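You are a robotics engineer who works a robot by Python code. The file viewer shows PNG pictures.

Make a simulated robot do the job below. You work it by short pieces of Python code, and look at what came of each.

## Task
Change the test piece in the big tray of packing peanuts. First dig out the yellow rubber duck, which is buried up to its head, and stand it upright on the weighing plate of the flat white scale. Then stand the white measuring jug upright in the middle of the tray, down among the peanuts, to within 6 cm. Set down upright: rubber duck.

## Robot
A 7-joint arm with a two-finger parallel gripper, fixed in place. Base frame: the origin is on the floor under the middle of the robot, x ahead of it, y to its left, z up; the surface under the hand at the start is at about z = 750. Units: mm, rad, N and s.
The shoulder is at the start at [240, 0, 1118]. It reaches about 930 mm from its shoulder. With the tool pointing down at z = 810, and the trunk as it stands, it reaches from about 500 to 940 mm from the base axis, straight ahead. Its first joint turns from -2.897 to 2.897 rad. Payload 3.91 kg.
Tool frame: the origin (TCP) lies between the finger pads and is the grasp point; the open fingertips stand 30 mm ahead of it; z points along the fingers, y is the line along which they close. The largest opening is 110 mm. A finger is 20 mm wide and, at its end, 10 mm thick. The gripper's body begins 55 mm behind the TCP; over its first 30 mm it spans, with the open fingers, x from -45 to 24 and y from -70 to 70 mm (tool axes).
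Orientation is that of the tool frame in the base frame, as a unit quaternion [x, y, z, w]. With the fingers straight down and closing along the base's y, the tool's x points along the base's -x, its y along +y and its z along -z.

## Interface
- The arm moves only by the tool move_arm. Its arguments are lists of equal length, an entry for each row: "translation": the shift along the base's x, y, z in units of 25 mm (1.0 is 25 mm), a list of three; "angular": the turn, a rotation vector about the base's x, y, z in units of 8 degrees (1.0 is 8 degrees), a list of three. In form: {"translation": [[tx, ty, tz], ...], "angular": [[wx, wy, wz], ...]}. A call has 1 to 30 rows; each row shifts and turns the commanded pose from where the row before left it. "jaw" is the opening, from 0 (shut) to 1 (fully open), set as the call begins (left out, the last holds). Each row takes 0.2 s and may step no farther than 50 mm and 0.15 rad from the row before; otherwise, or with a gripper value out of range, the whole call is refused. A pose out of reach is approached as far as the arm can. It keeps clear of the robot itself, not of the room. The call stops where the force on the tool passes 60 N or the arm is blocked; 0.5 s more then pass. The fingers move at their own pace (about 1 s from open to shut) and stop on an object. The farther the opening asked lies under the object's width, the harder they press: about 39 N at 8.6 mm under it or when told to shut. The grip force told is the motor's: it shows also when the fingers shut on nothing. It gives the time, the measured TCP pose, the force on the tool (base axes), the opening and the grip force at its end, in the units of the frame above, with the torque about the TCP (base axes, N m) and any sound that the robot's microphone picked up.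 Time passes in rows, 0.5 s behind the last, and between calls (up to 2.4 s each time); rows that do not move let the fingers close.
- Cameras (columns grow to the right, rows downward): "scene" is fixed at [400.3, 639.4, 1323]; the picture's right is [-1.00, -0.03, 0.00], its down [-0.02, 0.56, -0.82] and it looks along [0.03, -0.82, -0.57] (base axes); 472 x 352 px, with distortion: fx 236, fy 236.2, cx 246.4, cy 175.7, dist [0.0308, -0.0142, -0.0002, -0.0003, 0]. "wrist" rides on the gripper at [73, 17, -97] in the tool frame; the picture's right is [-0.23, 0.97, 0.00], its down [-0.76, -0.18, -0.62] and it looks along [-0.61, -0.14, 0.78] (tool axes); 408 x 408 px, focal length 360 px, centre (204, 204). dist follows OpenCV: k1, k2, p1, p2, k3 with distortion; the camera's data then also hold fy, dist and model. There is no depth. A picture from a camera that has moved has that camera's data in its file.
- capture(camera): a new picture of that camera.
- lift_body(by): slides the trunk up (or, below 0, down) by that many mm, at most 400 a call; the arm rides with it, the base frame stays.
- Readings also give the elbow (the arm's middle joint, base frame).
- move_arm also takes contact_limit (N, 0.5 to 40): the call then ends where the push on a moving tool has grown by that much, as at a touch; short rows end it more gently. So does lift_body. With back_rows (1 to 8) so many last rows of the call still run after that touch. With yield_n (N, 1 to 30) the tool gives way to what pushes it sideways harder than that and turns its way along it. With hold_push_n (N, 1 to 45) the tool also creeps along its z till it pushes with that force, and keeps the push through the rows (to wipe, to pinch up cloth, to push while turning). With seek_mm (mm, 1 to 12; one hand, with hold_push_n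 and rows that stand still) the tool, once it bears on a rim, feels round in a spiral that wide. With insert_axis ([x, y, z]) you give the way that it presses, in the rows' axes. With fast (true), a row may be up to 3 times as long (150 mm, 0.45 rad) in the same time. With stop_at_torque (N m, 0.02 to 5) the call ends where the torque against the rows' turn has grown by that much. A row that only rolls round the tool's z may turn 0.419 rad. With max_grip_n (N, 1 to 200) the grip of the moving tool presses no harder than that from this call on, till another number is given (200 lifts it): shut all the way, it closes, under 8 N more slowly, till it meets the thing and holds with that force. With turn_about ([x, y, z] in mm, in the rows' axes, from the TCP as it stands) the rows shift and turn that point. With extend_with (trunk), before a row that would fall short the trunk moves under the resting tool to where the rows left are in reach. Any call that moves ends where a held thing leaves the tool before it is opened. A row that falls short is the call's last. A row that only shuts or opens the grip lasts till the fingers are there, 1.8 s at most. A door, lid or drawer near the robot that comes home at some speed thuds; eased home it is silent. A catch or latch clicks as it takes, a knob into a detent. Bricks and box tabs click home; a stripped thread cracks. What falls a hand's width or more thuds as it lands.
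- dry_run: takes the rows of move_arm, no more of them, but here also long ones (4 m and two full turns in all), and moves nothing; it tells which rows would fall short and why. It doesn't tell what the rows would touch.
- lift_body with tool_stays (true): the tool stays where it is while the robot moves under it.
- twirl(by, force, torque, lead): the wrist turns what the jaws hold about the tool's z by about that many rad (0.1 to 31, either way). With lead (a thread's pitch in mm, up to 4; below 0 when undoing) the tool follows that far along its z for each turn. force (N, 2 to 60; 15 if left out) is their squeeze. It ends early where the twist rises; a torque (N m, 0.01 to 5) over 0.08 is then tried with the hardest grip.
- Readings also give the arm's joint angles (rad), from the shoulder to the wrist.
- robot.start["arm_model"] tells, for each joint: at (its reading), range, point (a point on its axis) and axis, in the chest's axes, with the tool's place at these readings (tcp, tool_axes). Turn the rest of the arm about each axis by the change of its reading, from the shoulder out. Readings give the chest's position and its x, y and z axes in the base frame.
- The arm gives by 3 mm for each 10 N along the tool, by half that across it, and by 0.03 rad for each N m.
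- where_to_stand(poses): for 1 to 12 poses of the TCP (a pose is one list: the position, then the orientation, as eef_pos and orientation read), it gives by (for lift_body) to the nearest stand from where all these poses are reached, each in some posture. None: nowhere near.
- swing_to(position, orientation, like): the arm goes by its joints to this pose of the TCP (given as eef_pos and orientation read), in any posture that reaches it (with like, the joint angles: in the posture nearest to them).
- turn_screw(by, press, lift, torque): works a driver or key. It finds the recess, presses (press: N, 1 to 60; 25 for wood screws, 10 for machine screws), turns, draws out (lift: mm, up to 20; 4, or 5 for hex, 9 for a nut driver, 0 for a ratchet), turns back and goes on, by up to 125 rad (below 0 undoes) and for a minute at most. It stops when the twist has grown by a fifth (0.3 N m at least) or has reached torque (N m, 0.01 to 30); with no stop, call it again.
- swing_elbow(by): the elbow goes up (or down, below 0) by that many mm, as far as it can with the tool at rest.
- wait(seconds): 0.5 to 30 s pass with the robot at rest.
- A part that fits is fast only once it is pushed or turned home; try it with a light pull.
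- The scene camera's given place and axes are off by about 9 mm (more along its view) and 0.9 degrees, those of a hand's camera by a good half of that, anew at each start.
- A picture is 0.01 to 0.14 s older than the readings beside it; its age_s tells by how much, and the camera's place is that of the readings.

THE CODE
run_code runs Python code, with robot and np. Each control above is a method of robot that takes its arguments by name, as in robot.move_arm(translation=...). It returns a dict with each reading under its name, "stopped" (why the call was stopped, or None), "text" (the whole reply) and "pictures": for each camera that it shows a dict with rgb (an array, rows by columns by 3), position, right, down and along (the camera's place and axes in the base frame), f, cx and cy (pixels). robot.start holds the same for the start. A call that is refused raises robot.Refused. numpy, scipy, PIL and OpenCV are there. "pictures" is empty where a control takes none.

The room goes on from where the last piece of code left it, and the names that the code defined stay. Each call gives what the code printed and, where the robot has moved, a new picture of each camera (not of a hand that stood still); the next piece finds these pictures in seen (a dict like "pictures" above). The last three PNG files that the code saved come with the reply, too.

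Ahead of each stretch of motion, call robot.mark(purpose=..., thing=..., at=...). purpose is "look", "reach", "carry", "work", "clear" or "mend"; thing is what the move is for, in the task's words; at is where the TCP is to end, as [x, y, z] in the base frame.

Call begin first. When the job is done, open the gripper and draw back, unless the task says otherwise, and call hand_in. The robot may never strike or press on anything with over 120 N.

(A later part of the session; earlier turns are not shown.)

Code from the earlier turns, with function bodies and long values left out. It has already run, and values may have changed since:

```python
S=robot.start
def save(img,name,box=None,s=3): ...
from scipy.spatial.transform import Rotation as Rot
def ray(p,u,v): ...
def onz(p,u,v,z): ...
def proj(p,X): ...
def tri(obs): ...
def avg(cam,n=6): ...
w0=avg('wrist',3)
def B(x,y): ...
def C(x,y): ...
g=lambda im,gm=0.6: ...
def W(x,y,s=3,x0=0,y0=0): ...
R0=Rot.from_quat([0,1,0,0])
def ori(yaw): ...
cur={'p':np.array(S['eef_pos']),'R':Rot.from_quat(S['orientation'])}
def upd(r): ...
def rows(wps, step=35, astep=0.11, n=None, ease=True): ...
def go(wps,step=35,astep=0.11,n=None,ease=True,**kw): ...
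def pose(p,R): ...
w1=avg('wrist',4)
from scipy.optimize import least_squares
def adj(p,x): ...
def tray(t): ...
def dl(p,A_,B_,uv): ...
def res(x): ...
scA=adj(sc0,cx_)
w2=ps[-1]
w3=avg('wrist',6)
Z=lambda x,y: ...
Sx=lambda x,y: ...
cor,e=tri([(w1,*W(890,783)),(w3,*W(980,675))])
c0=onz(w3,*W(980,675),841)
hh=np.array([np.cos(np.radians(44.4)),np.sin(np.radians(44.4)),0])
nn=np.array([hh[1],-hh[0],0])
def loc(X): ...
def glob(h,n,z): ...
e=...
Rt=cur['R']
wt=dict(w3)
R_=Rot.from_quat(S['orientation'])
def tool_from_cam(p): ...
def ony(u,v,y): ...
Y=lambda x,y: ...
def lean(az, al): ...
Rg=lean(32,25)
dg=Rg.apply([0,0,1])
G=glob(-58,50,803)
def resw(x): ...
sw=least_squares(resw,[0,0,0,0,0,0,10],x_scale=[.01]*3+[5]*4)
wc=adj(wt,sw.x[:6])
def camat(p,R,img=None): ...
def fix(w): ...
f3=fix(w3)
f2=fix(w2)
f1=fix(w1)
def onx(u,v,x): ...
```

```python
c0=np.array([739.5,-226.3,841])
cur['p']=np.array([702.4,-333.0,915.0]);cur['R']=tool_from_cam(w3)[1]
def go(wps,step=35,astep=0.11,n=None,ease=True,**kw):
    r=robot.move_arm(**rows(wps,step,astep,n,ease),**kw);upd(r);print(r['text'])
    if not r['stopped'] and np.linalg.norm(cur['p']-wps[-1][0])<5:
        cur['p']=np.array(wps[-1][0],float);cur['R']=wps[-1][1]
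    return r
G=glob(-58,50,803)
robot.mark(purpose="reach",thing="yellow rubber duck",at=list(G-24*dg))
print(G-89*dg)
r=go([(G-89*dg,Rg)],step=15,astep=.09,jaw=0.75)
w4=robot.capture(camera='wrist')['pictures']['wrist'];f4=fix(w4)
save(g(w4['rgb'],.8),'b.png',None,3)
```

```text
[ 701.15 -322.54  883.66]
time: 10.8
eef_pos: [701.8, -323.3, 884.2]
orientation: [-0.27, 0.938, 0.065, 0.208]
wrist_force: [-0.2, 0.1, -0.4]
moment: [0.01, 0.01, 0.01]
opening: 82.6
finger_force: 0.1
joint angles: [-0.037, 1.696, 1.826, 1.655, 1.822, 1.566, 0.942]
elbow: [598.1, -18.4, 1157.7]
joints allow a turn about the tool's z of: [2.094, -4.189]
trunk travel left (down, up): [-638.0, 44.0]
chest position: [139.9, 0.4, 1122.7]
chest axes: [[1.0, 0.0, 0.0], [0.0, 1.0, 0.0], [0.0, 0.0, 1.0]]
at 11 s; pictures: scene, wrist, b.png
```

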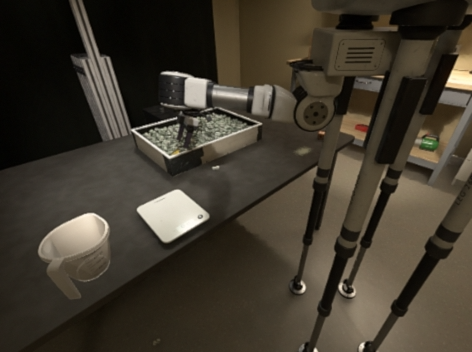

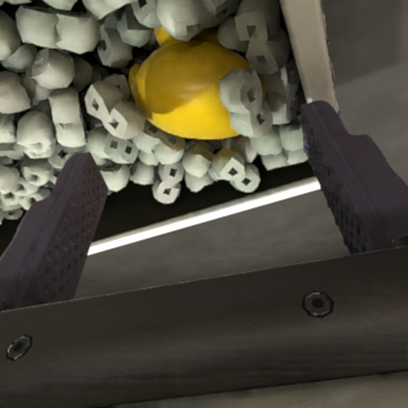

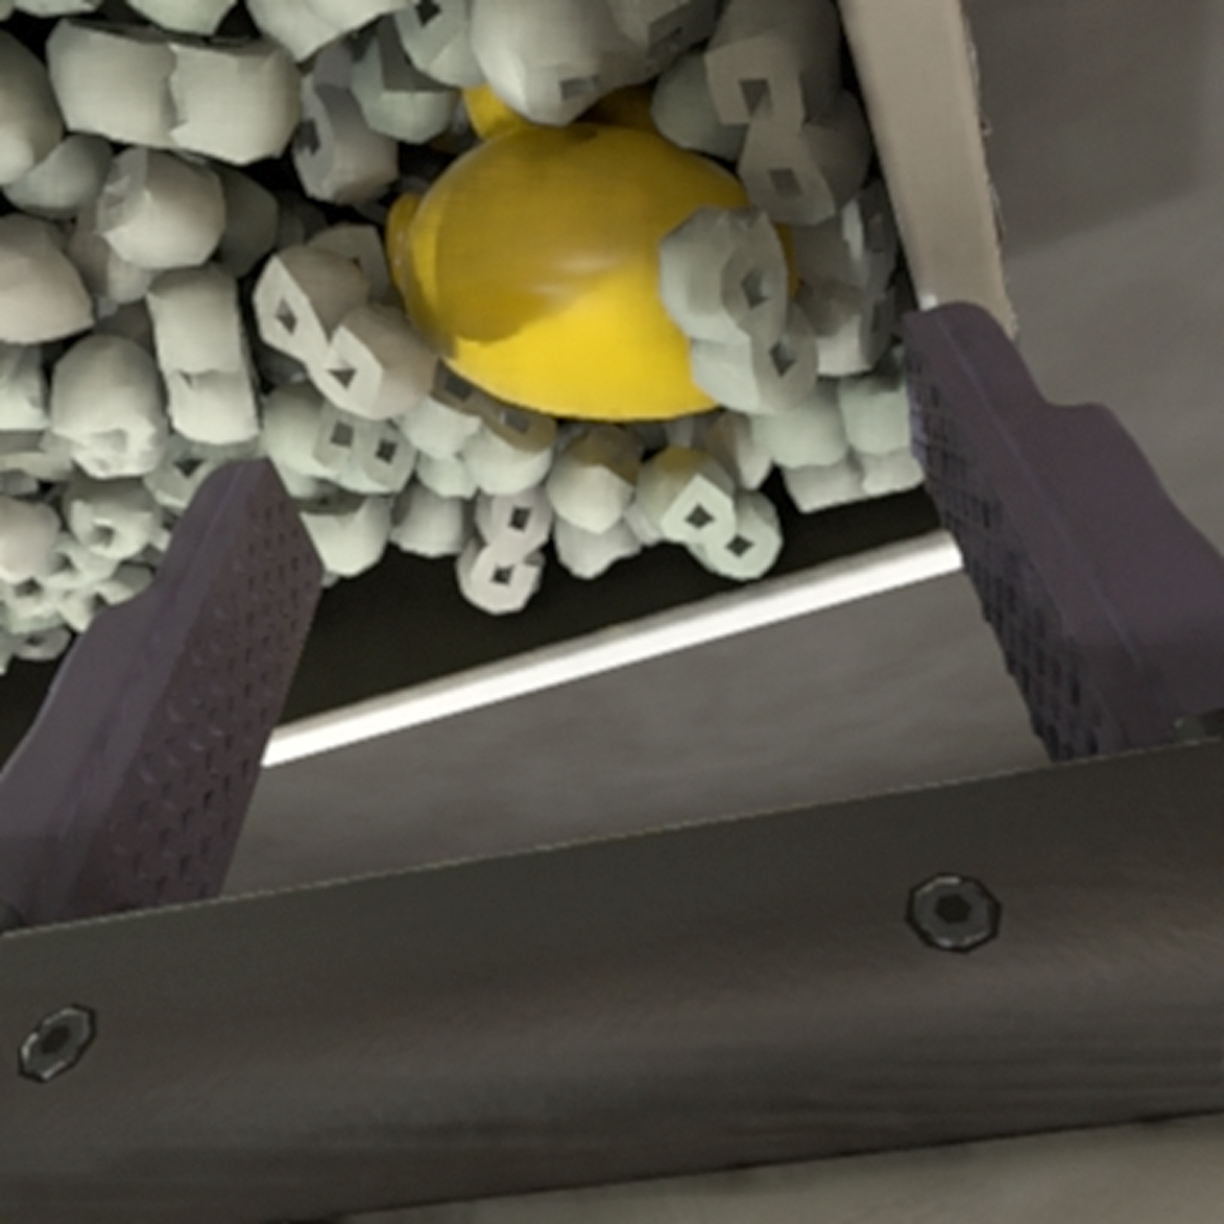

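```python
w4=avg('wrist',6);f4=fix(w4)
sc4=avg('scene',6)
save(g(w4['rgb'],.8),'a.png',(120,10,280,160),8)
save(g(sc4['rgb'],.7),'c.png',(160,105,220,170),16)
print(loc(f4['position']),loc(f3['position']),loc(f2['position']))
for nm,o in [('wing',[(f2,*W(742,416)),(f3,*W(518,345)),(f4,*W(408,194))]),
 ('pL1',[(f2,*W(652,468)),(f3,*W(418,387)),(f4,*W(285,317))]),('pL2',[(f3,*W(455,427)),(f4,*W(342,372))]),
 ('pR1',[(f2,*W(1136,457)),(f3,*W(806,369)),(f4,*W(755,288))]),('pR2',[(f3,*W(822,436)),(f4,*W(782,357))]),
 ('pT',[(f2,*W(997,286)),(f3,*W(686,215)),(f4,*W(577,90))]),
 ('pW1',[(f3,*W(817,239)),(f4,*W(755,95))]),('pW2',[(f3,*W(832,312)),(f4,*W(783,184))]),
 ('pE',[(f3,*W(732,632)),(f4,*W(699,516))]),('pE2',[(f3,*W(564,641)),(f4,*W(520,518))]),('pL3',[(f3,*W(464,550)),(f4,*W(385,450))]),
 ('wingR',[(f3,*Z(1028,520)),(f4,*W(790,232))])]:
    X,e=tri(o);print(nm,loc(X),e)
print('rim',[loc(onz(f4,*W(*q),841)) for q in [(838,0),(920,300),(950,532),(275,730)]])
print('rim',[loc(onz(f4,*W(*q),845)) for q in [(838,0),(920,300),(950,532),(275,730)]],loc(onz(f3,*W(980,675),845)))
print('scene corner',(proj(scA,glob(12,-12,843))[0]-[160,130]+.5)*22)
```

```text
[-194.86    2.27  940.35] [-170.66   24.6  1009.75] [-184.55   69.21  975.05]
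wing [-76.66  77.09 783.27] [0.5, 0.8, 0.7]
pL1 [-87.83  93.22 812.91] [1.0, 0.8, 0.3]
pL2 [-81.13  86.83 822.72] [0.2, 0.2]
pR1 [-77.92  19.76 833.98] [1.4, 0.9, 0.7]
pR2 [-65.57  19.83 838.25] [0.3, 0.3]
pT [-103.52   32.92  814.78] [0.4, 0.3, 0.2]
pW1 [-92.28  11.81 816.52] [0.3, 0.3]
pW2 [-79.72  12.27 820.56] [0.3, 0.3]
pE [-21.4   47.88 832.66] [0.6, 0.6]
pE2 [-18.49  87.57 817.43] [0.3, 0.3]
pL3 [-46.43 101.84 811.2 ] [0.7, 0.7]
wingR [-70.06  13.72 820.3 ] [0.5, 0.5]
rim [array([-118.99,   -0.48,  841.  ]), array([-70.56,  -0.44, 841.  ]), array([ -1.6 ,   5.43, 841.  ]), array([ -2.53, 164.78, 841.  ])]
rim [array([-122.05,   -0.37,  845.  ]), array([-75.56,  -0.33, 845.  ]), array([ -9.38,   5.3 , 845.  ]), array([-10.28, 158.24, 845.  ])] [ -3.76   0.28 845.  ]
scene corner [191.62 631.97]
at 12 s; pictures: a.png, c.png
```

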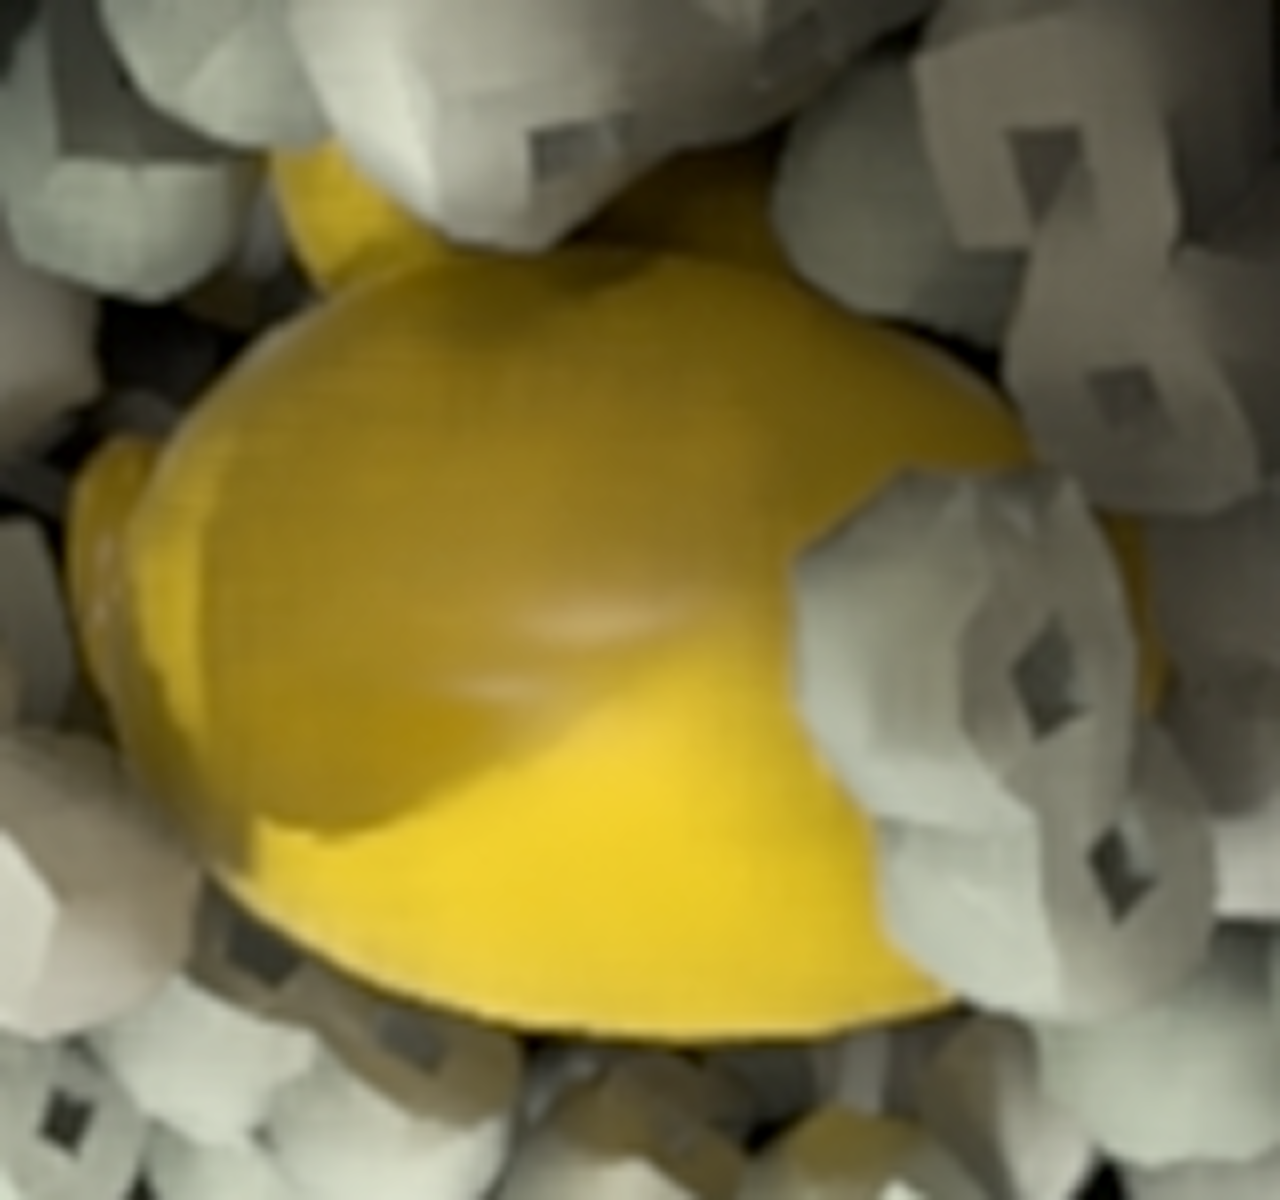

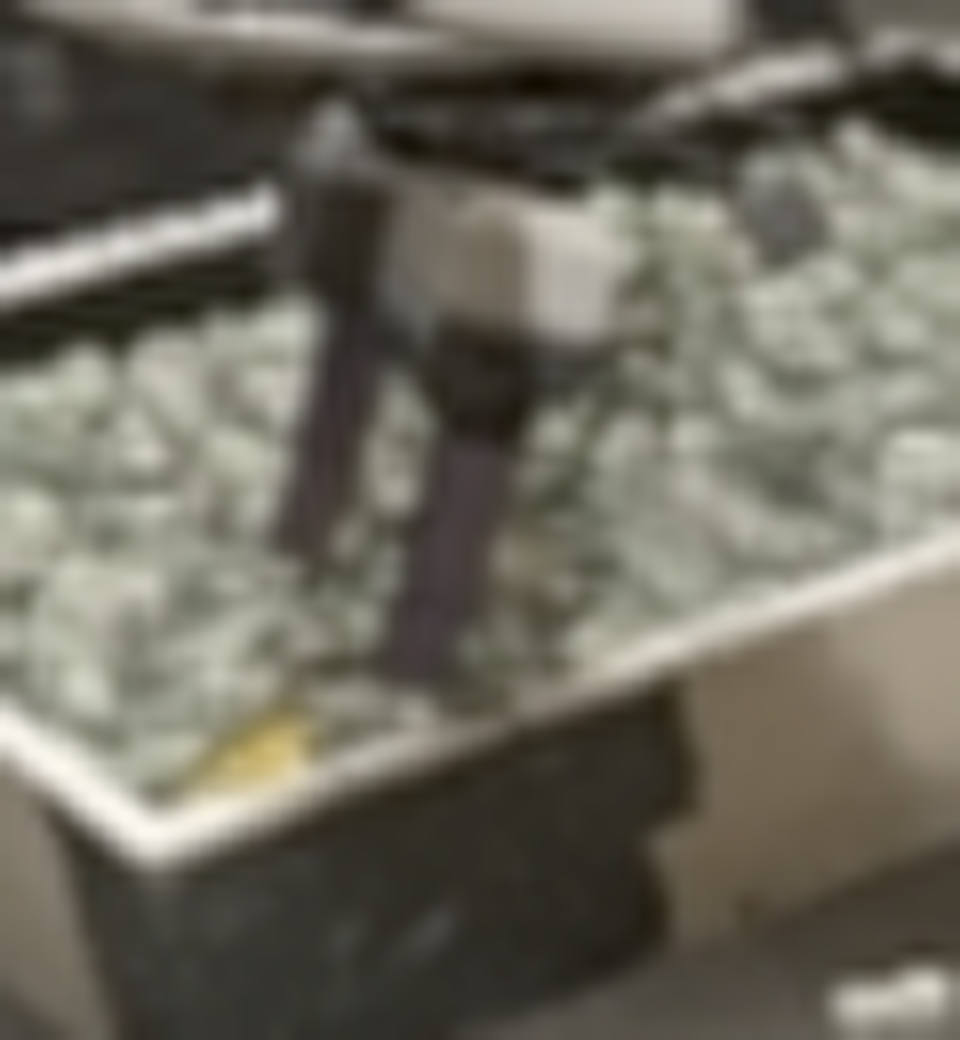

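```python
Z4=lambda x,y:W(x,y,8,120,10)
o4=[(330,295),(260,350),(200,410),(160,470),(135,540),(130,640),(140,740),(170,820),(220,880),(300,940),(400,990),(500,1022),(650,1042),(800,1035),(950,1000),(1025,440),(980,385),(900,335),(780,280),(680,250),(580,245),(420,258)]
o3=[(560,310),(480,315),(380,348),(280,410),(215,485),(175,560),(160,630),(200,800),(260,900),(350,970),(450,1015),(550,1042),(680,1052),(800,1035),(870,1005),(980,890),(815,400),(740,350),(650,318)]
o2=[(560,285),(650,288),(750,315),(830,355),(900,410),(300,375),(240,415),(195,475),(160,550),(195,820),(260,885),(350,940),(450,978)]
def lray(p,uv):
    o,d=ray(p,*uv);return loc(o),np.array([d@hh,d@nn,d[2]])
rays=[lray(f4,Z4(*q)) for q in o4]+[lray(f3,Z(*q)) for q in o3]+[lray(f2,Y(*q)) for q in o2]
srays=[lray(scA,Sx(q[0]-18,q[1]-8)) for q in [(405,425),(330,465),(245,535)]]
def rese(x,rs):
    M=np.diag(1/x[3:6])@Rot.from_rotvec(x[6:9]).as_matrix().T;e=[]
    for o,d in rs:
        a=M@(o-x[:3]);b=M@d;b/=np.linalg.norm(b);e.append((np.linalg.norm(a-b*(a@b))-1)*30)
    return e
for rs in (rays,rays+srays):
    se=least_squares(rese,[-55,48,795,28,35,40,0.01,0.01,0.01],args=(rs,));print(se.x[:6],'\n',Rot.from_rotvec(se.x[6:]).as_matrix().T,np.std(se.fun))
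# head sphere r=21
hr=[lray(f4,Z4(*q)) for q in [(270,160),(285,220),(325,285)]]+[lray(f3,Z(*q)) for q in [(365,185),(365,260),(385,335),(800,360),(865,155)]]+[lray(f2,Y(*q)) for q in [(350,150),(365,225)]]
def resh(x): return [np.linalg.norm((o-x[:3])-d*((o-x[:3])@d))-21 for o,d in hr[:6]+hr[8:]]
sh=least_squares(resh,[-92,40,785]);print('head',sh.x,sh.fun)
print('tips',[loc(cur['p']+cur['R'].apply([a,b,30])) for a in (10,-10) for b in (51.3,41.3,-41.3)])
for nm,p,uv in [('top4',f4,Z4(580,245)),('bot4',f4,Z4(680,1042)),('top3',f3,Z(560,310)),('bot3',f3,Z(640,1050))]:
    print(nm,[loc(onz(p,*uv,z))[:2] for z in (790,810,830)])
```

```text
[-54.18  49.99 800.31  23.93  35.02  40.79] 
 [[ 0.38  0.38  0.84]
 [-0.3   0.91 -0.29]
 [-0.88 -0.14  0.46]] 0.7123382232876304
[-51.86  50.76 797.16  26.43  34.66  51.64] 
 [[ 0.53  0.48  0.7 ]
 [-0.42  0.86 -0.27]
 [-0.73 -0.15  0.66]] 1.2874507648338989
head [-87.29  36.09 784.36] [-0.23  0.28  0.25 -0.52 -0.19  0.17  1.01 -0.69]
tips [array([-80.19,  -7.4 , 852.25]), array([-82.34,   2.36, 852.25]), array([-100.07,   83.04,  852.25]), array([-62.49,  -3.51, 860.7 ]), array([-64.63,   6.26, 860.7 ]), array([-82.37,  86.93, 860.7 ])]
top4 [array([-80.1 ,  41.68]), array([-95.37,  36.44]), array([-110.63,   31.2 ])]
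bot4 [array([-3.93, 68.9 ]), array([-29.33,  60.03]), array([-54.72,  51.17])]
top3 [array([-83.26,  42.82]), array([-91.22,  41.17]), array([-99.17,  39.51])]
bot3 [array([-11.99,  56.82]), array([-26.43,  53.89]), array([-40.87,  50.96])]
at 12 s; pictures: none, as the robot has not moved
```

```python
def gdir(v): return v[0]*hh+v[1]*nn+np.array([0,0,v[2]])
def unit(v): v=np.array(v,float);return v/np.linalg.norm(v)
ty=unit(gdir((0.27,-0.94,0.21)));tz=gdir((0.39,-0.1,-0.92));tz=unit(tz-ty*(ty@tz));Rg=Rot.from_matrix(np.stack([np.cross(ty,tz),ty,tz],1))
op=79
tipw=glob(-43,14,799)   # inner face of wall-side fingertip
Pg=tipw-ty*op/2-30*tz
Ppre=Pg+gdir((-12,1,48))
print(loc(Pg),[loc(Pg+Rg.apply([a,b,c])) for a in (10,-10) for b,c in ((op/2+10,30),(op/2+14,0),(-op/2,30))])
robot.mark(purpose="reach",thing="yellow rubber duck",at=list(Pg))
r=go([(Ppre,Rg)],step=12,astep=.09,jaw=op/110)
r=go([(Pg,Rg)],step=5,ease=False,contact_limit=12)
w5=robot.capture(camera='wrist')['pictures']['wrist'];f5=fix(w5)
save(g(w5['rgb'],.8),'b.png',None,3)
```

```text
[-65.26  53.94 818.23] [array([-49.12,   1.31, 797.72]), array([-59.64,   0.37, 826.08]), array([-73.14,  84.95, 779.03]), array([-31.48,   7.89, 804.48]), array([-42.  ,   6.95, 832.84]), array([-55.51,  91.53, 785.8 ])]
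time: 12.8
eef_pos: [722.8, -320.0, 865.5]
orientation: [-0.221, 0.953, 0.148, 0.143]
wrist_force: [-0.6, 0.5, 0.2]
moment: [0.01, 0.01, 0.02]
opening: 78.7
finger_force: 0.1
joint angles: [0.044, 1.651, 1.852, 1.417, 1.698, 1.635, 1.225]
elbow: [596.8, -50.6, 1140.8]
joints allow a turn about the tool's z of: [1.745, -4.363]
trunk travel left (down, up): [-638.0, 44.0]
chest position: [140.0, 0.3, 1122.6]
chest axes: [[1.0, 0.0, -0.0001], [0.0, 1.0, 0.0001], [0.0001, -0.0001, 1.0]]
time: 15.4
eef_pos: [730.8, -311.1, 817.8]
orientation: [-0.222, 0.953, 0.147, 0.143]
wrist_force: [0.3, 0.1, -0.1]
moment: [-0.02, -0.01, 0.0]
opening: 78.7
finger_force: 0.2
joint angles: [0.042, 1.588, 1.906, 1.386, 1.751, 1.569, 1.229]
elbow: [595.7, -45.3, 1118.6]
joints allow a turn about the tool's z of: [1.745, -4.363]
trunk travel left (down, up): [-638.0, 44.0]
chest position: [139.9, 0.4, 1122.7]
chest axes: [[1.0, 0.0, 0.0], [0.0, 1.0, 0.0], [0.0, 0.0, 1.0]]
at 16 s; pictures: scene, wrist, b.png
```

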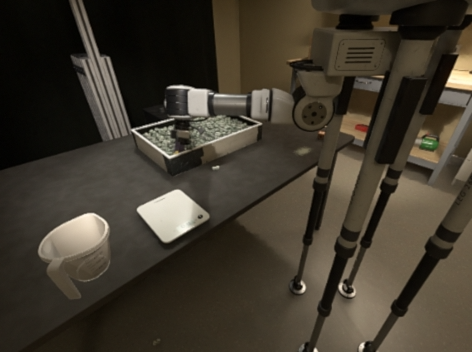

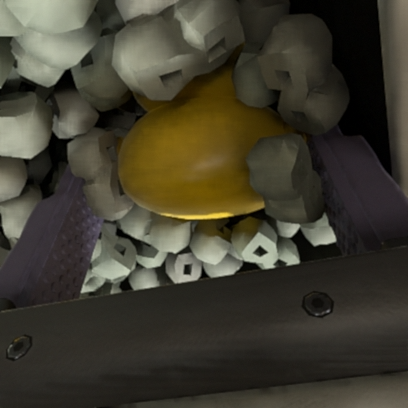

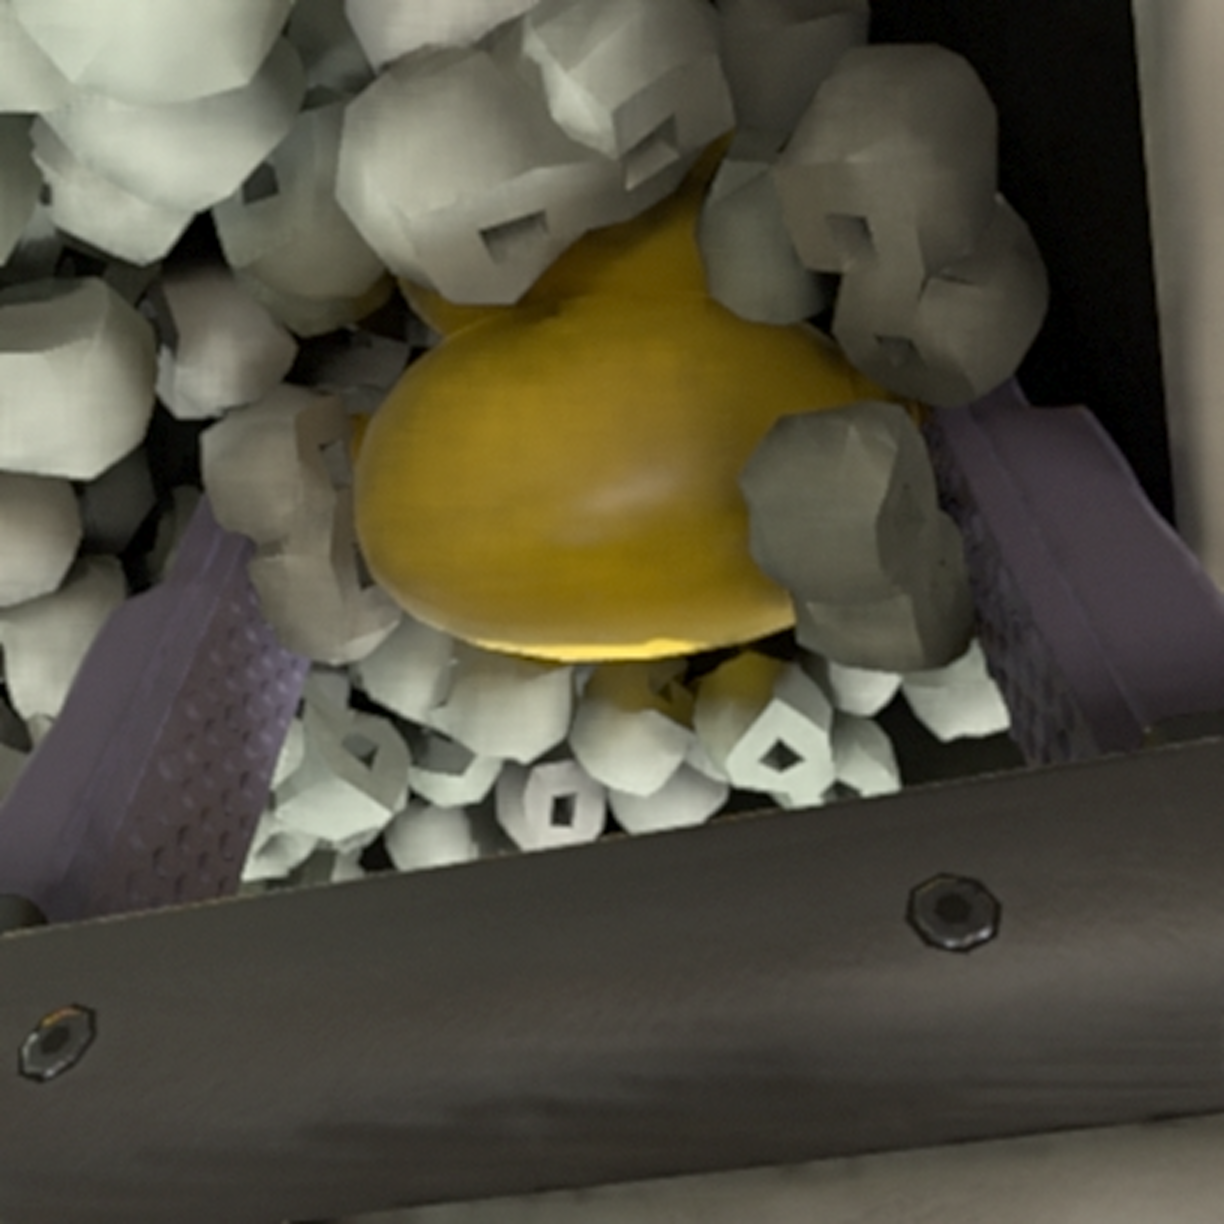

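```python
o5=[(440,340),(390,390),(360,460),(358,530),(385,590),(440,630),(520,657),(600,662),(700,652),(790,625),(840,345),(880,385)]
r5=[lray(f5,W(*q)) for q in o5]
se=least_squares(rese,[-55,48,795,28,35,40,0.01,0.01,0.01],args=(rays+r5,));print(se.x[:6],'\n',Rot.from_rotvec(se.x[6:]).as_matrix().T,np.std(se.fun),se.fun[-12:])
print('centre in tool',Rg.inv().apply(glob(*se.x[:3])-Pg))
Pg2=Pg+6*tz+1.2*nn
robot.mark(purpose="reach",thing="yellow rubber duck",at=list(Pg2))
r=go([(Pg2,Rg)],step=4,ease=False,contact_limit=12)
def jaw(j,n=1,**kw):
    r=robot.move_arm(translation=[[0,0,0]]*n,angular=[[0,0,0]]*n,jaw=j,**kw);print(r['text']);cur['r']=r;return r
r=jaw(0,1,max_grip_n=7.5)
w6=robot.capture(camera='wrist')['pictures']['wrist'];f6=fix(w6)
save(g(w6['rgb'],.8),'b.png',None,3)
```

```text
[-56.77  49.09 804.18   0.    31.11  35.2 ] 
 [[-0.21  0.12  0.97]
 [-0.84 -0.53 -0.12]
 [ 0.5  -0.84  0.21]] 1.0499477750188402 [-0.37 -1.44 -2.77 -2.84 -1.9  -1.71 -1.47 -1.69 -0.67  1.05  0.16  0.27]
centre in tool [-1.15  3.9  16.63]
time: 16.5
eef_pos: [732.7, -309.8, 812.6]
orientation: [-0.222, 0.953, 0.147, 0.143]
wrist_force: [-0.4, 0.3, 0.9]
moment: [0.02, -0.01, 0.01]
opening: 78.7
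finger_force: 0.2
joint angles: [0.044, 1.581, 1.911, 1.375, 1.754, 1.562, 1.234]
elbow: [599.5, -48.9, 1114.2]
joints allow a turn about the tool's z of: [1.745, -4.363]
trunk travel left (down, up): [-638.0, 44.0]
chest position: [139.9, 0.5, 1122.7]
chest axes: [[1.0, 0.0, 0.0001], [0.0, 1.0, -0.0001], [-0.0001, 0.0001, 1.0]]
time: 17.7
eef_pos: [733.6, -310.2, 813.4]
orientation: [-0.222, 0.953, 0.147, 0.143]
wrist_force: [0.3, -0.4, -0.2]
mean force: [0.14, 0.02, 0.44]
moment: [0.01, 0.0, -0.01]
opening: 68.8
finger_force: 10.2
joint angles: [0.045, 1.581, 1.911, 1.372, 1.754, 1.562, 1.236]
elbow: [599.5, -48.9, 1114.2]
joints allow a turn about the tool's z of: [1.745, -4.363]
trunk travel left (down, up): [-638.0, 44.0]
chest position: [139.9, 0.4, 1122.6]
chest axes: [[1.0, 0.0, 0.0], [0.0, 1.0, 0.0], [0.0, 0.0, 1.0]]
at 18 s; pictures: scene, wrist, b.png
```

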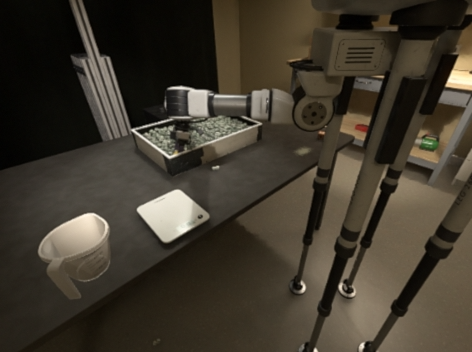

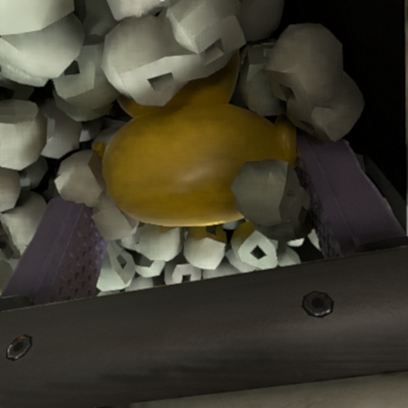

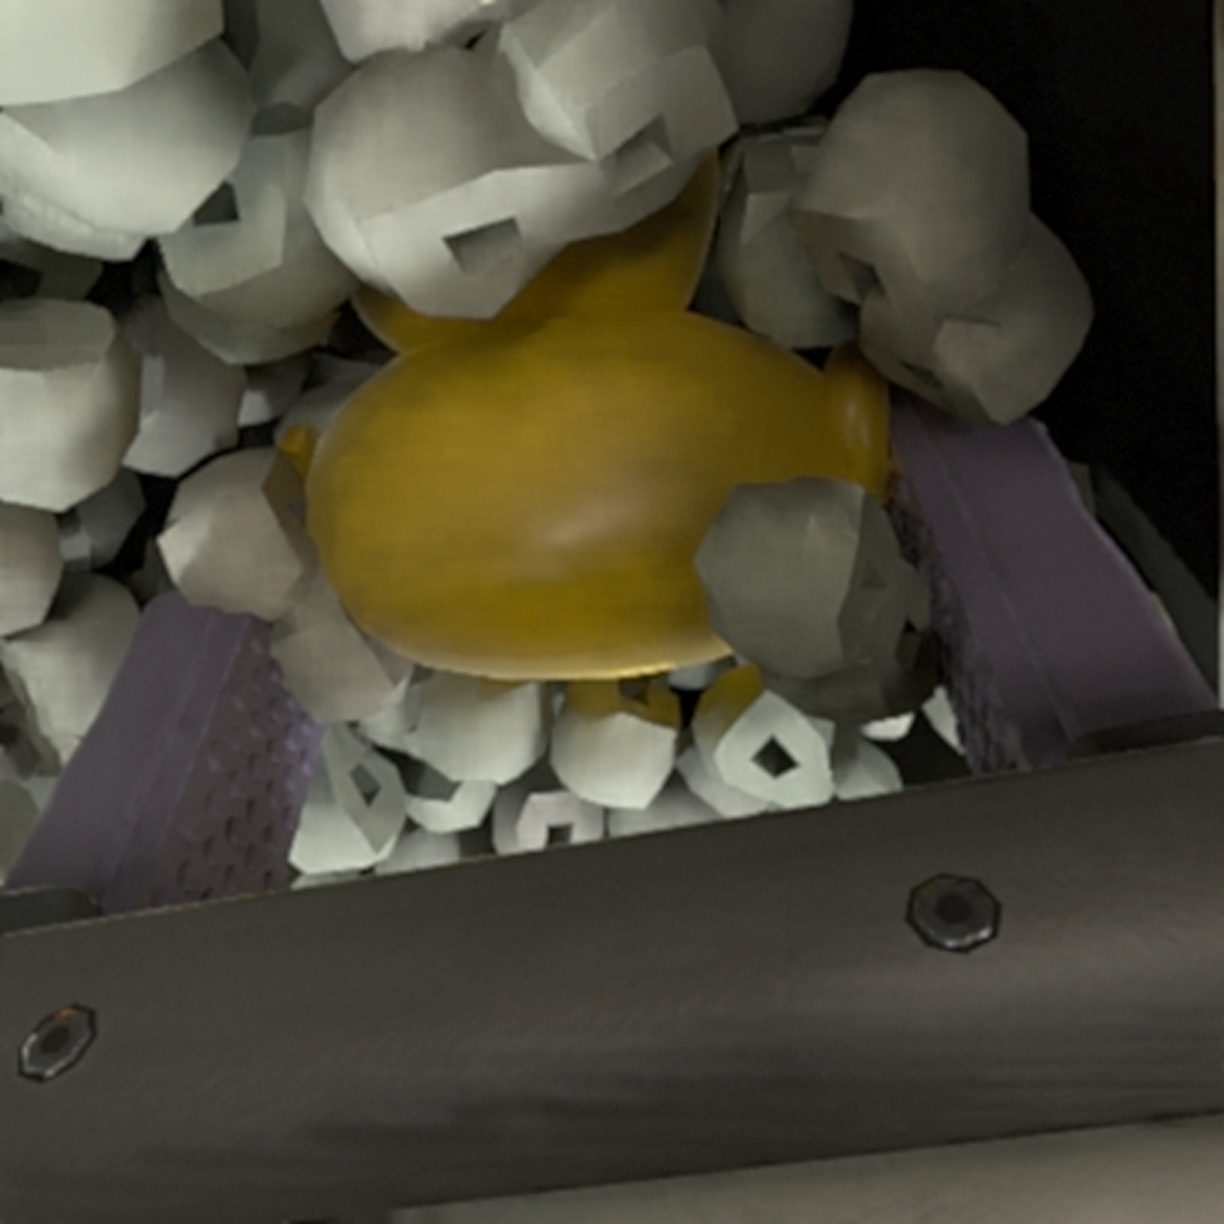

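```python
P1=Pg2+gdir((-3,6,30));P2=Pg2+gdir((-25,30,65));P3=Pg2+gdir((-60,60,85))
robot.mark(purpose="carry",thing="yellow rubber duck",at=list(P3))
r=go([(P1,Rg),(P2,Rg),(P3,Rg)],step=7,max_grip_n=12)
w7=robot.capture(camera='wrist')['pictures']['wrist'];f7=fix(w7)
save(g(w7['rgb'],.8),'b.png',None,3)
sc7=avg('scene',4);save(g(sc7['rgb'],.7),'c.png',(160,105,220,170),16)
```

```text
time: 22.5
eef_pos: [732.4, -394.4, 898.3]
orientation: [-0.222, 0.953, 0.147, 0.143]
wrist_force: [0.2, 0.3, -1.7]
moment: [-0.02, 0.01, 0.02]
opening: 68.6
finger_force: 11.6
joint angles: [0.264, 1.662, 1.829, 1.115, 1.656, 1.684, 1.325]
elbow: [577.9, -128.6, 1144.4]
joints allow a turn about the tool's z of: [1.571, -4.363]
trunk travel left (down, up): [-638.0, 44.0]
chest position: [140.0, 0.3, 1122.6]
chest axes: [[1.0, 0.0, -0.0001], [0.0, 1.0, 0.0001], [0.0001, -0.0001, 1.0]]
at 24 s; pictures: scene, wrist, b.png, c.png
```

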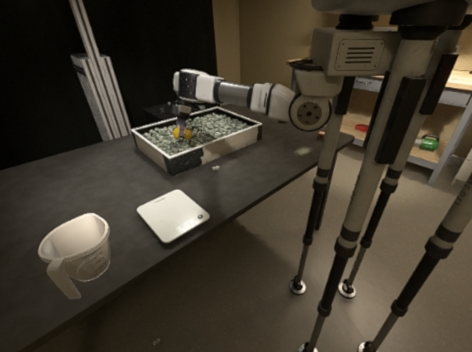

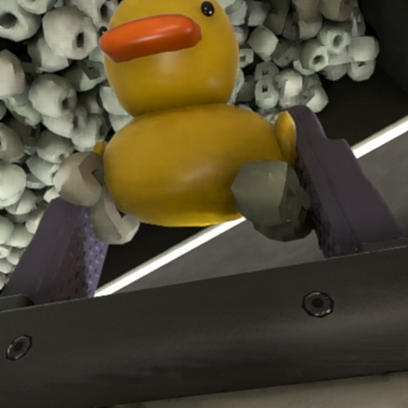

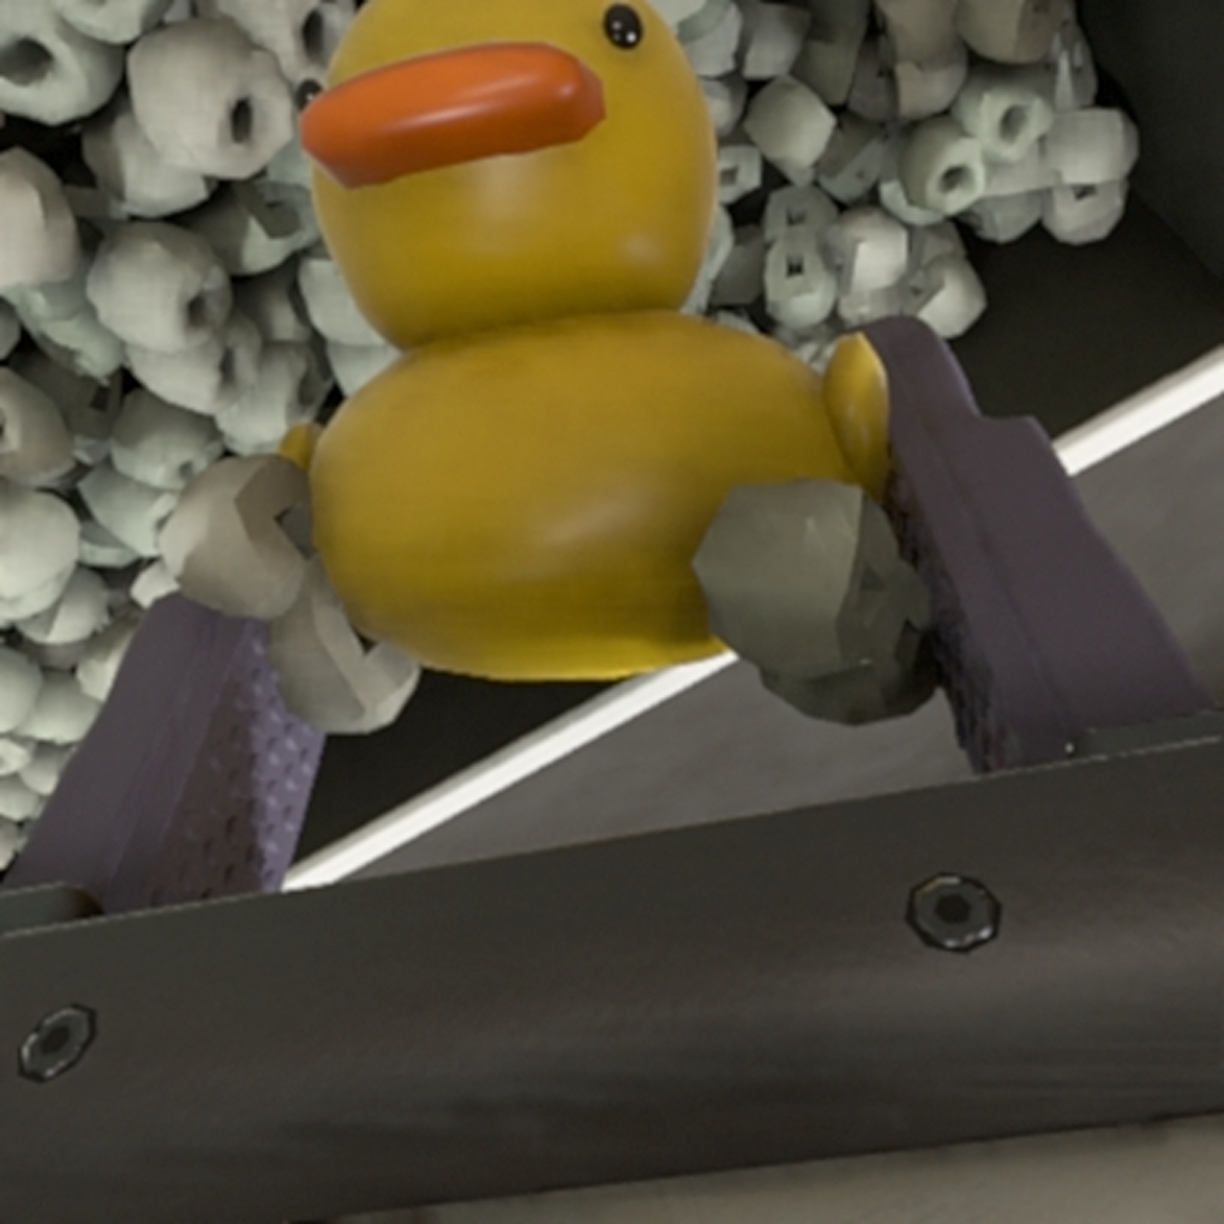

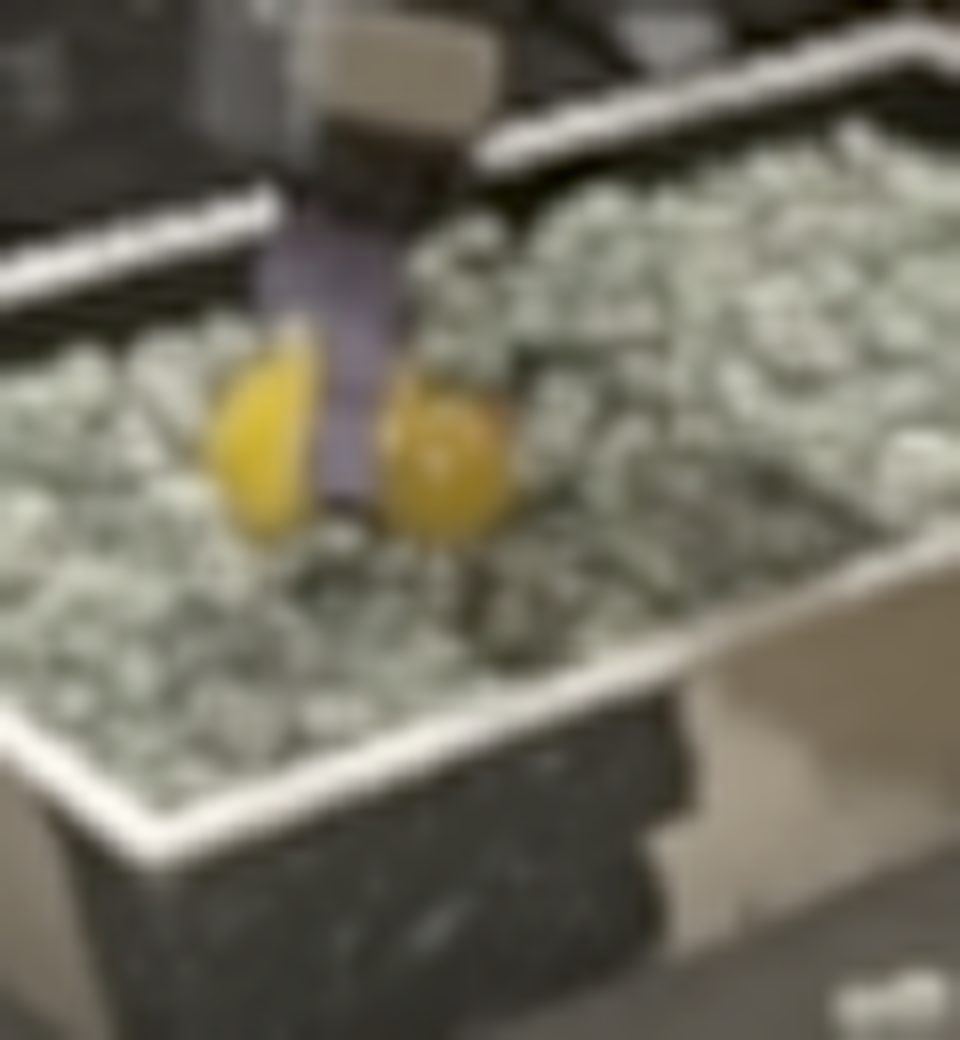

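```python
def headfit(pts,r=21,x0=(36,0,20)):
    rs=[ray(wc,*W(*q)) for q in pts]
    s=least_squares(lambda x:[np.linalg.norm((o-x)-d*((o-x)@d))-r for o,d in rs],x0);return s.x,np.std(s.fun)
for r_ in (20,21,22): print(headfit([(400,348),(350,290),(322,220),(312,170),(330,60),(365,0),(655,0),(700,70),(718,160),(710,240),(685,305)],r_))
def ony(u,v,y): o,d=ray(wc,u,v);return o+d*(y-o[1])/d[1]
print('wing',[ony(*W(*q),34) for q in [(862,333),(888,400),(885,495)]], 'belly',ony(*W(570,682),0))
AM=S['arm_model']
def fk(q,chest):
    pts=[np.array(p,float) for p in AM['point']]+[np.array(AM['tcp'],float)];ax=[np.array(a,float) for a in AM['axis']];Rt=Rot.from_matrix(np.array(AM['tool_axes']).T)
    for i in range(7):
        R=Rot.from_rotvec(unit(ax[i])*(q[i]-AM['at'][i]))
        for j in range(i+1,8):
            pts[j]=pts[i]+R.apply(pts[j]-pts[i])
            if j<7: ax[j]=R.apply(ax[j])
        Rt=R*Rt
    return np.array(pts)+chest,Rt
print(fk(cur['r']['joint angles'],np.array(cur['r']['chest position']))[0])
R4=lean(30,-60);P4=glob(-120,95,915)
R5=lean(-10,-60);P5=np.array([680,30,880.])
print(robot.dry_run(**rows([(P4,R4)]))['text'])
print(robot.dry_run(**rows([(P4,R4),(P5+[0,-60,40],R5),(P5,R5),(P5-[0,0,75],R5)],step=50,astep=.15,ease=False))['text'])
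```

```text
(array([39.95,  2.72, 15.05]), np.float64(0.2856106271385742))
(array([38.41,  1.94, 20.56]), np.float64(0.29989115845404396))
(array([36.86,  1.16, 26.07]), np.float64(0.3141716899849726))
wing [array([16.88, 34.  , 12.85]), array([15.68, 34.  ,  0.03]), array([-0.35, 34.  ,  7.22])] belly [  6.8    0.   -22.47]
[[ 240.      0.3  1222.6 ]
 [ 240.      0.3  1122.6 ]
 [ 343.86  -27.8  1132.42]
 [ 577.96 -126.4  1146.47]
 [ 637.   -230.42 1131.58]
 [ 690.06 -464.91 1085.53]
 [ 704.5  -440.83 1021.4 ]
 [ 732.49 -394.24  897.83]]
every row is in reach
every row is in reach
at 26 s; pictures: scene, wrist
```

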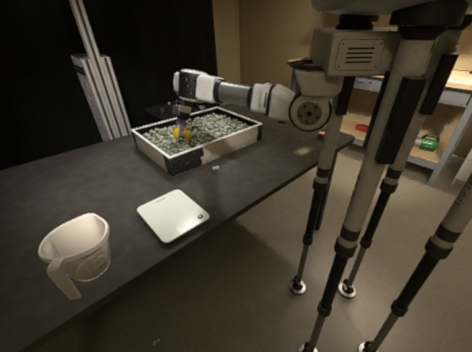

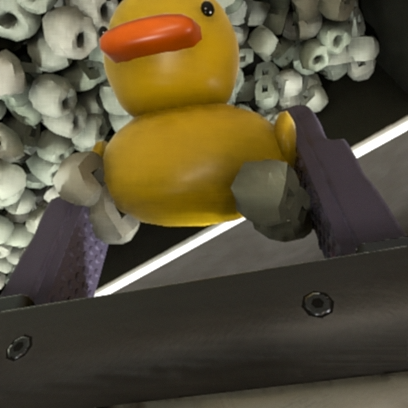

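```python
robot.mark(purpose="carry",thing="yellow rubber duck",at=list(P4))
r=go([(P4,R4)],step=15,astep=.12)
w8=robot.capture(camera='wrist')['pictures']['wrist'];f8=fix(w8)
save(g(w8['rgb'],.8),'b.png',None,3)
sc8=avg('scene',4);save(g(sc8['rgb'],.7),'c.png',(150,100,220,170),16)
```

```text
time: 29.6
eef_pos: [720.3, -378.6, 914.7]
orientation: [-0.223, 0.836, -0.126, -0.485]
wrist_force: [-0.1, 0.8, -0.8]
moment: [0.03, -0.03, -0.01]
opening: 68.6
finger_force: 11.3
joint angles: [0.126, 1.325, 1.293, 0.625, 0.923, 1.836, 1.773]
elbow: [583.6, -78.8, 1044.8]
joints allow a turn about the tool's z of: [1.222, -4.887]
trunk travel left (down, up): [-638.0, 44.0]
chest position: [139.9, 0.3, 1122.7]
chest axes: [[1.0, 0.0, 0.0], [0.0, 1.0, 0.0001], [0.0, -0.0001, 1.0]]
at 31 s; pictures: scene, wrist, b.png, c.png
```

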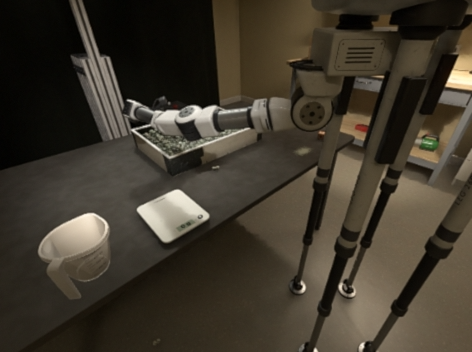

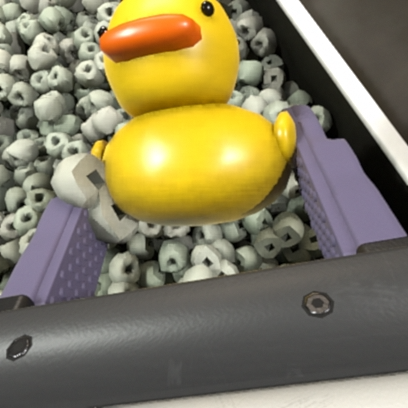

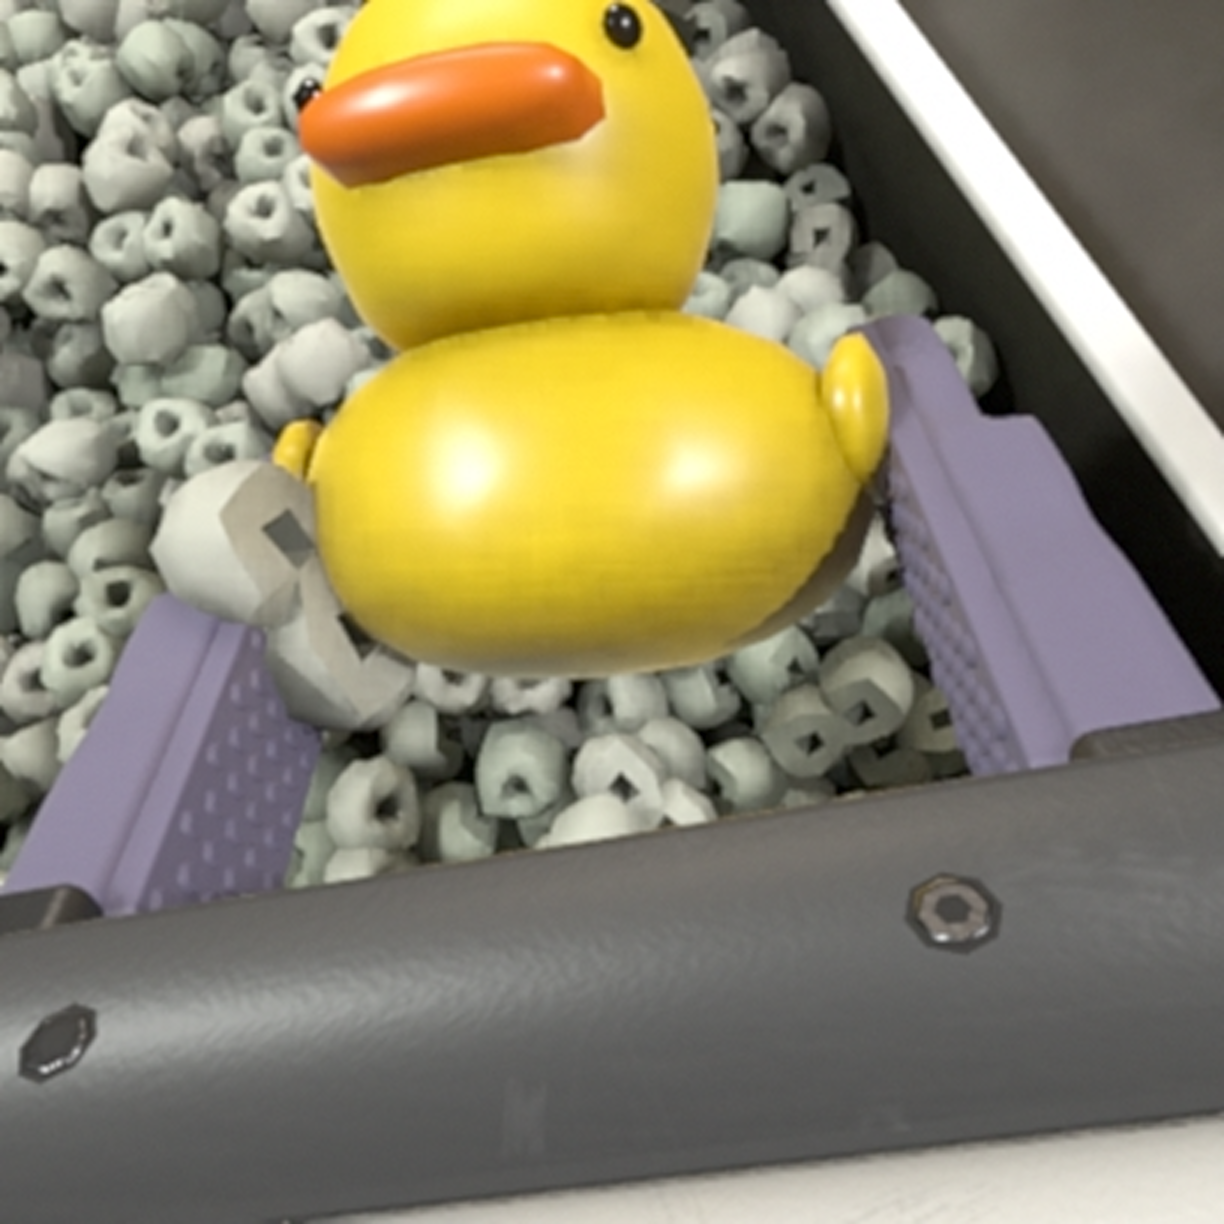

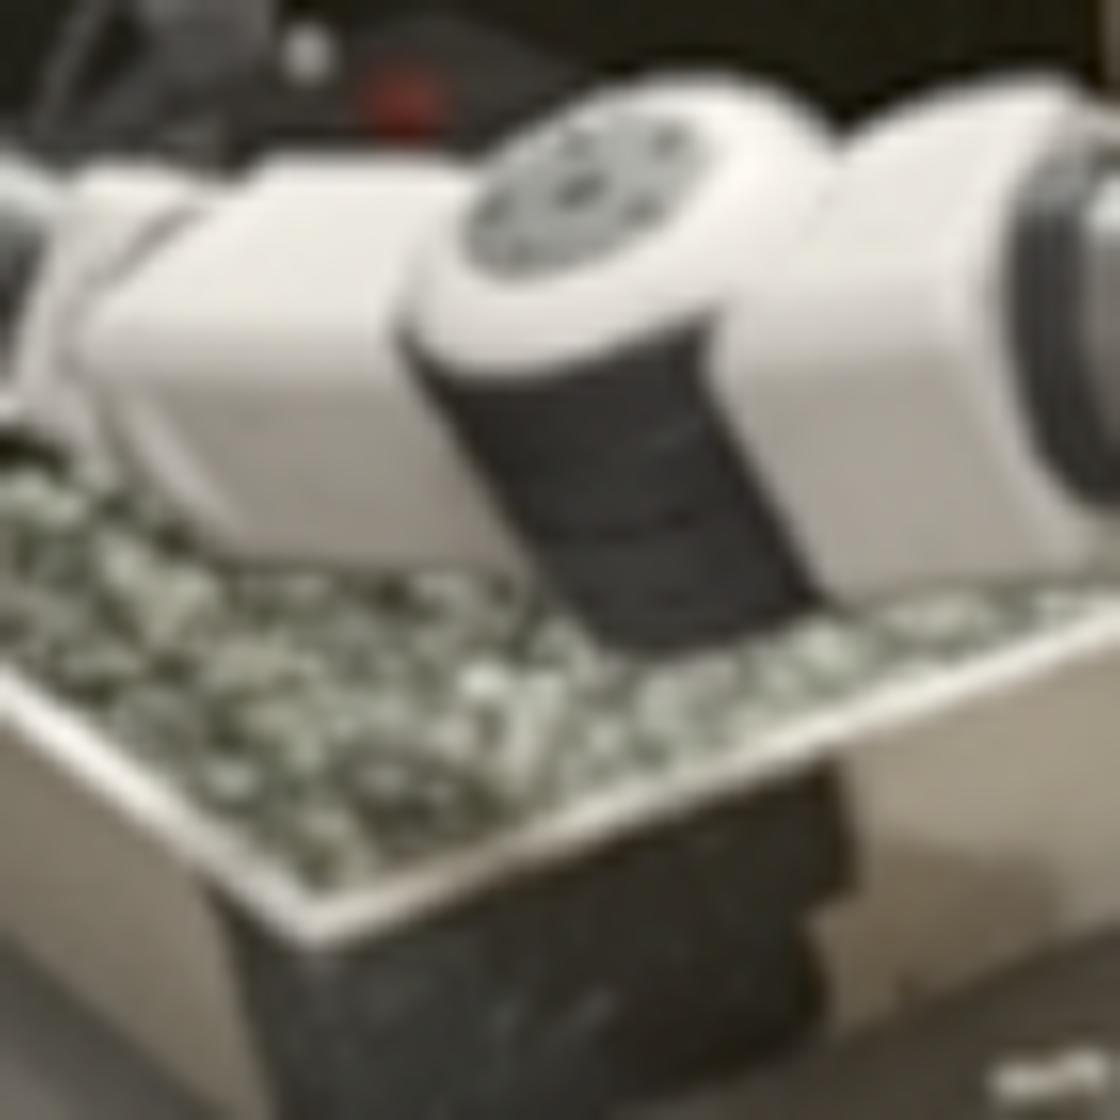

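```python
robot.mark(purpose="mend",thing="packing peanut riding on the duck",at=list(P4))
r=go([(P4,R4*Rot.from_euler('z',-85,degrees=True))],astep=.25)
```

```text
time: 32.9
eef_pos: [720.2, -378.5, 913.9]
orientation: [0.729, -0.462, -0.233, 0.447]
wrist_force: [-1.5, 0.1, -0.5]
moment: [0.01, -0.03, -0.04]
opening: 68.6
finger_force: 11.6
joint angles: [0.108, 1.363, 1.431, 0.639, 0.787, 1.791, 0.312]
elbow: [589.5, -73.1, 1053.8]
joints allow a turn about the tool's z of: [2.793, -3.491]
trunk travel left (down, up): [-638.0, 44.0]
chest position: [139.9, 0.3, 1122.6]
chest axes: [[1.0, 0.0001, -0.0001], [-0.0001, 1.0, 0.0002], [0.0001, -0.0002, 1.0]]
at 33 s; pictures: scene, wrist
```

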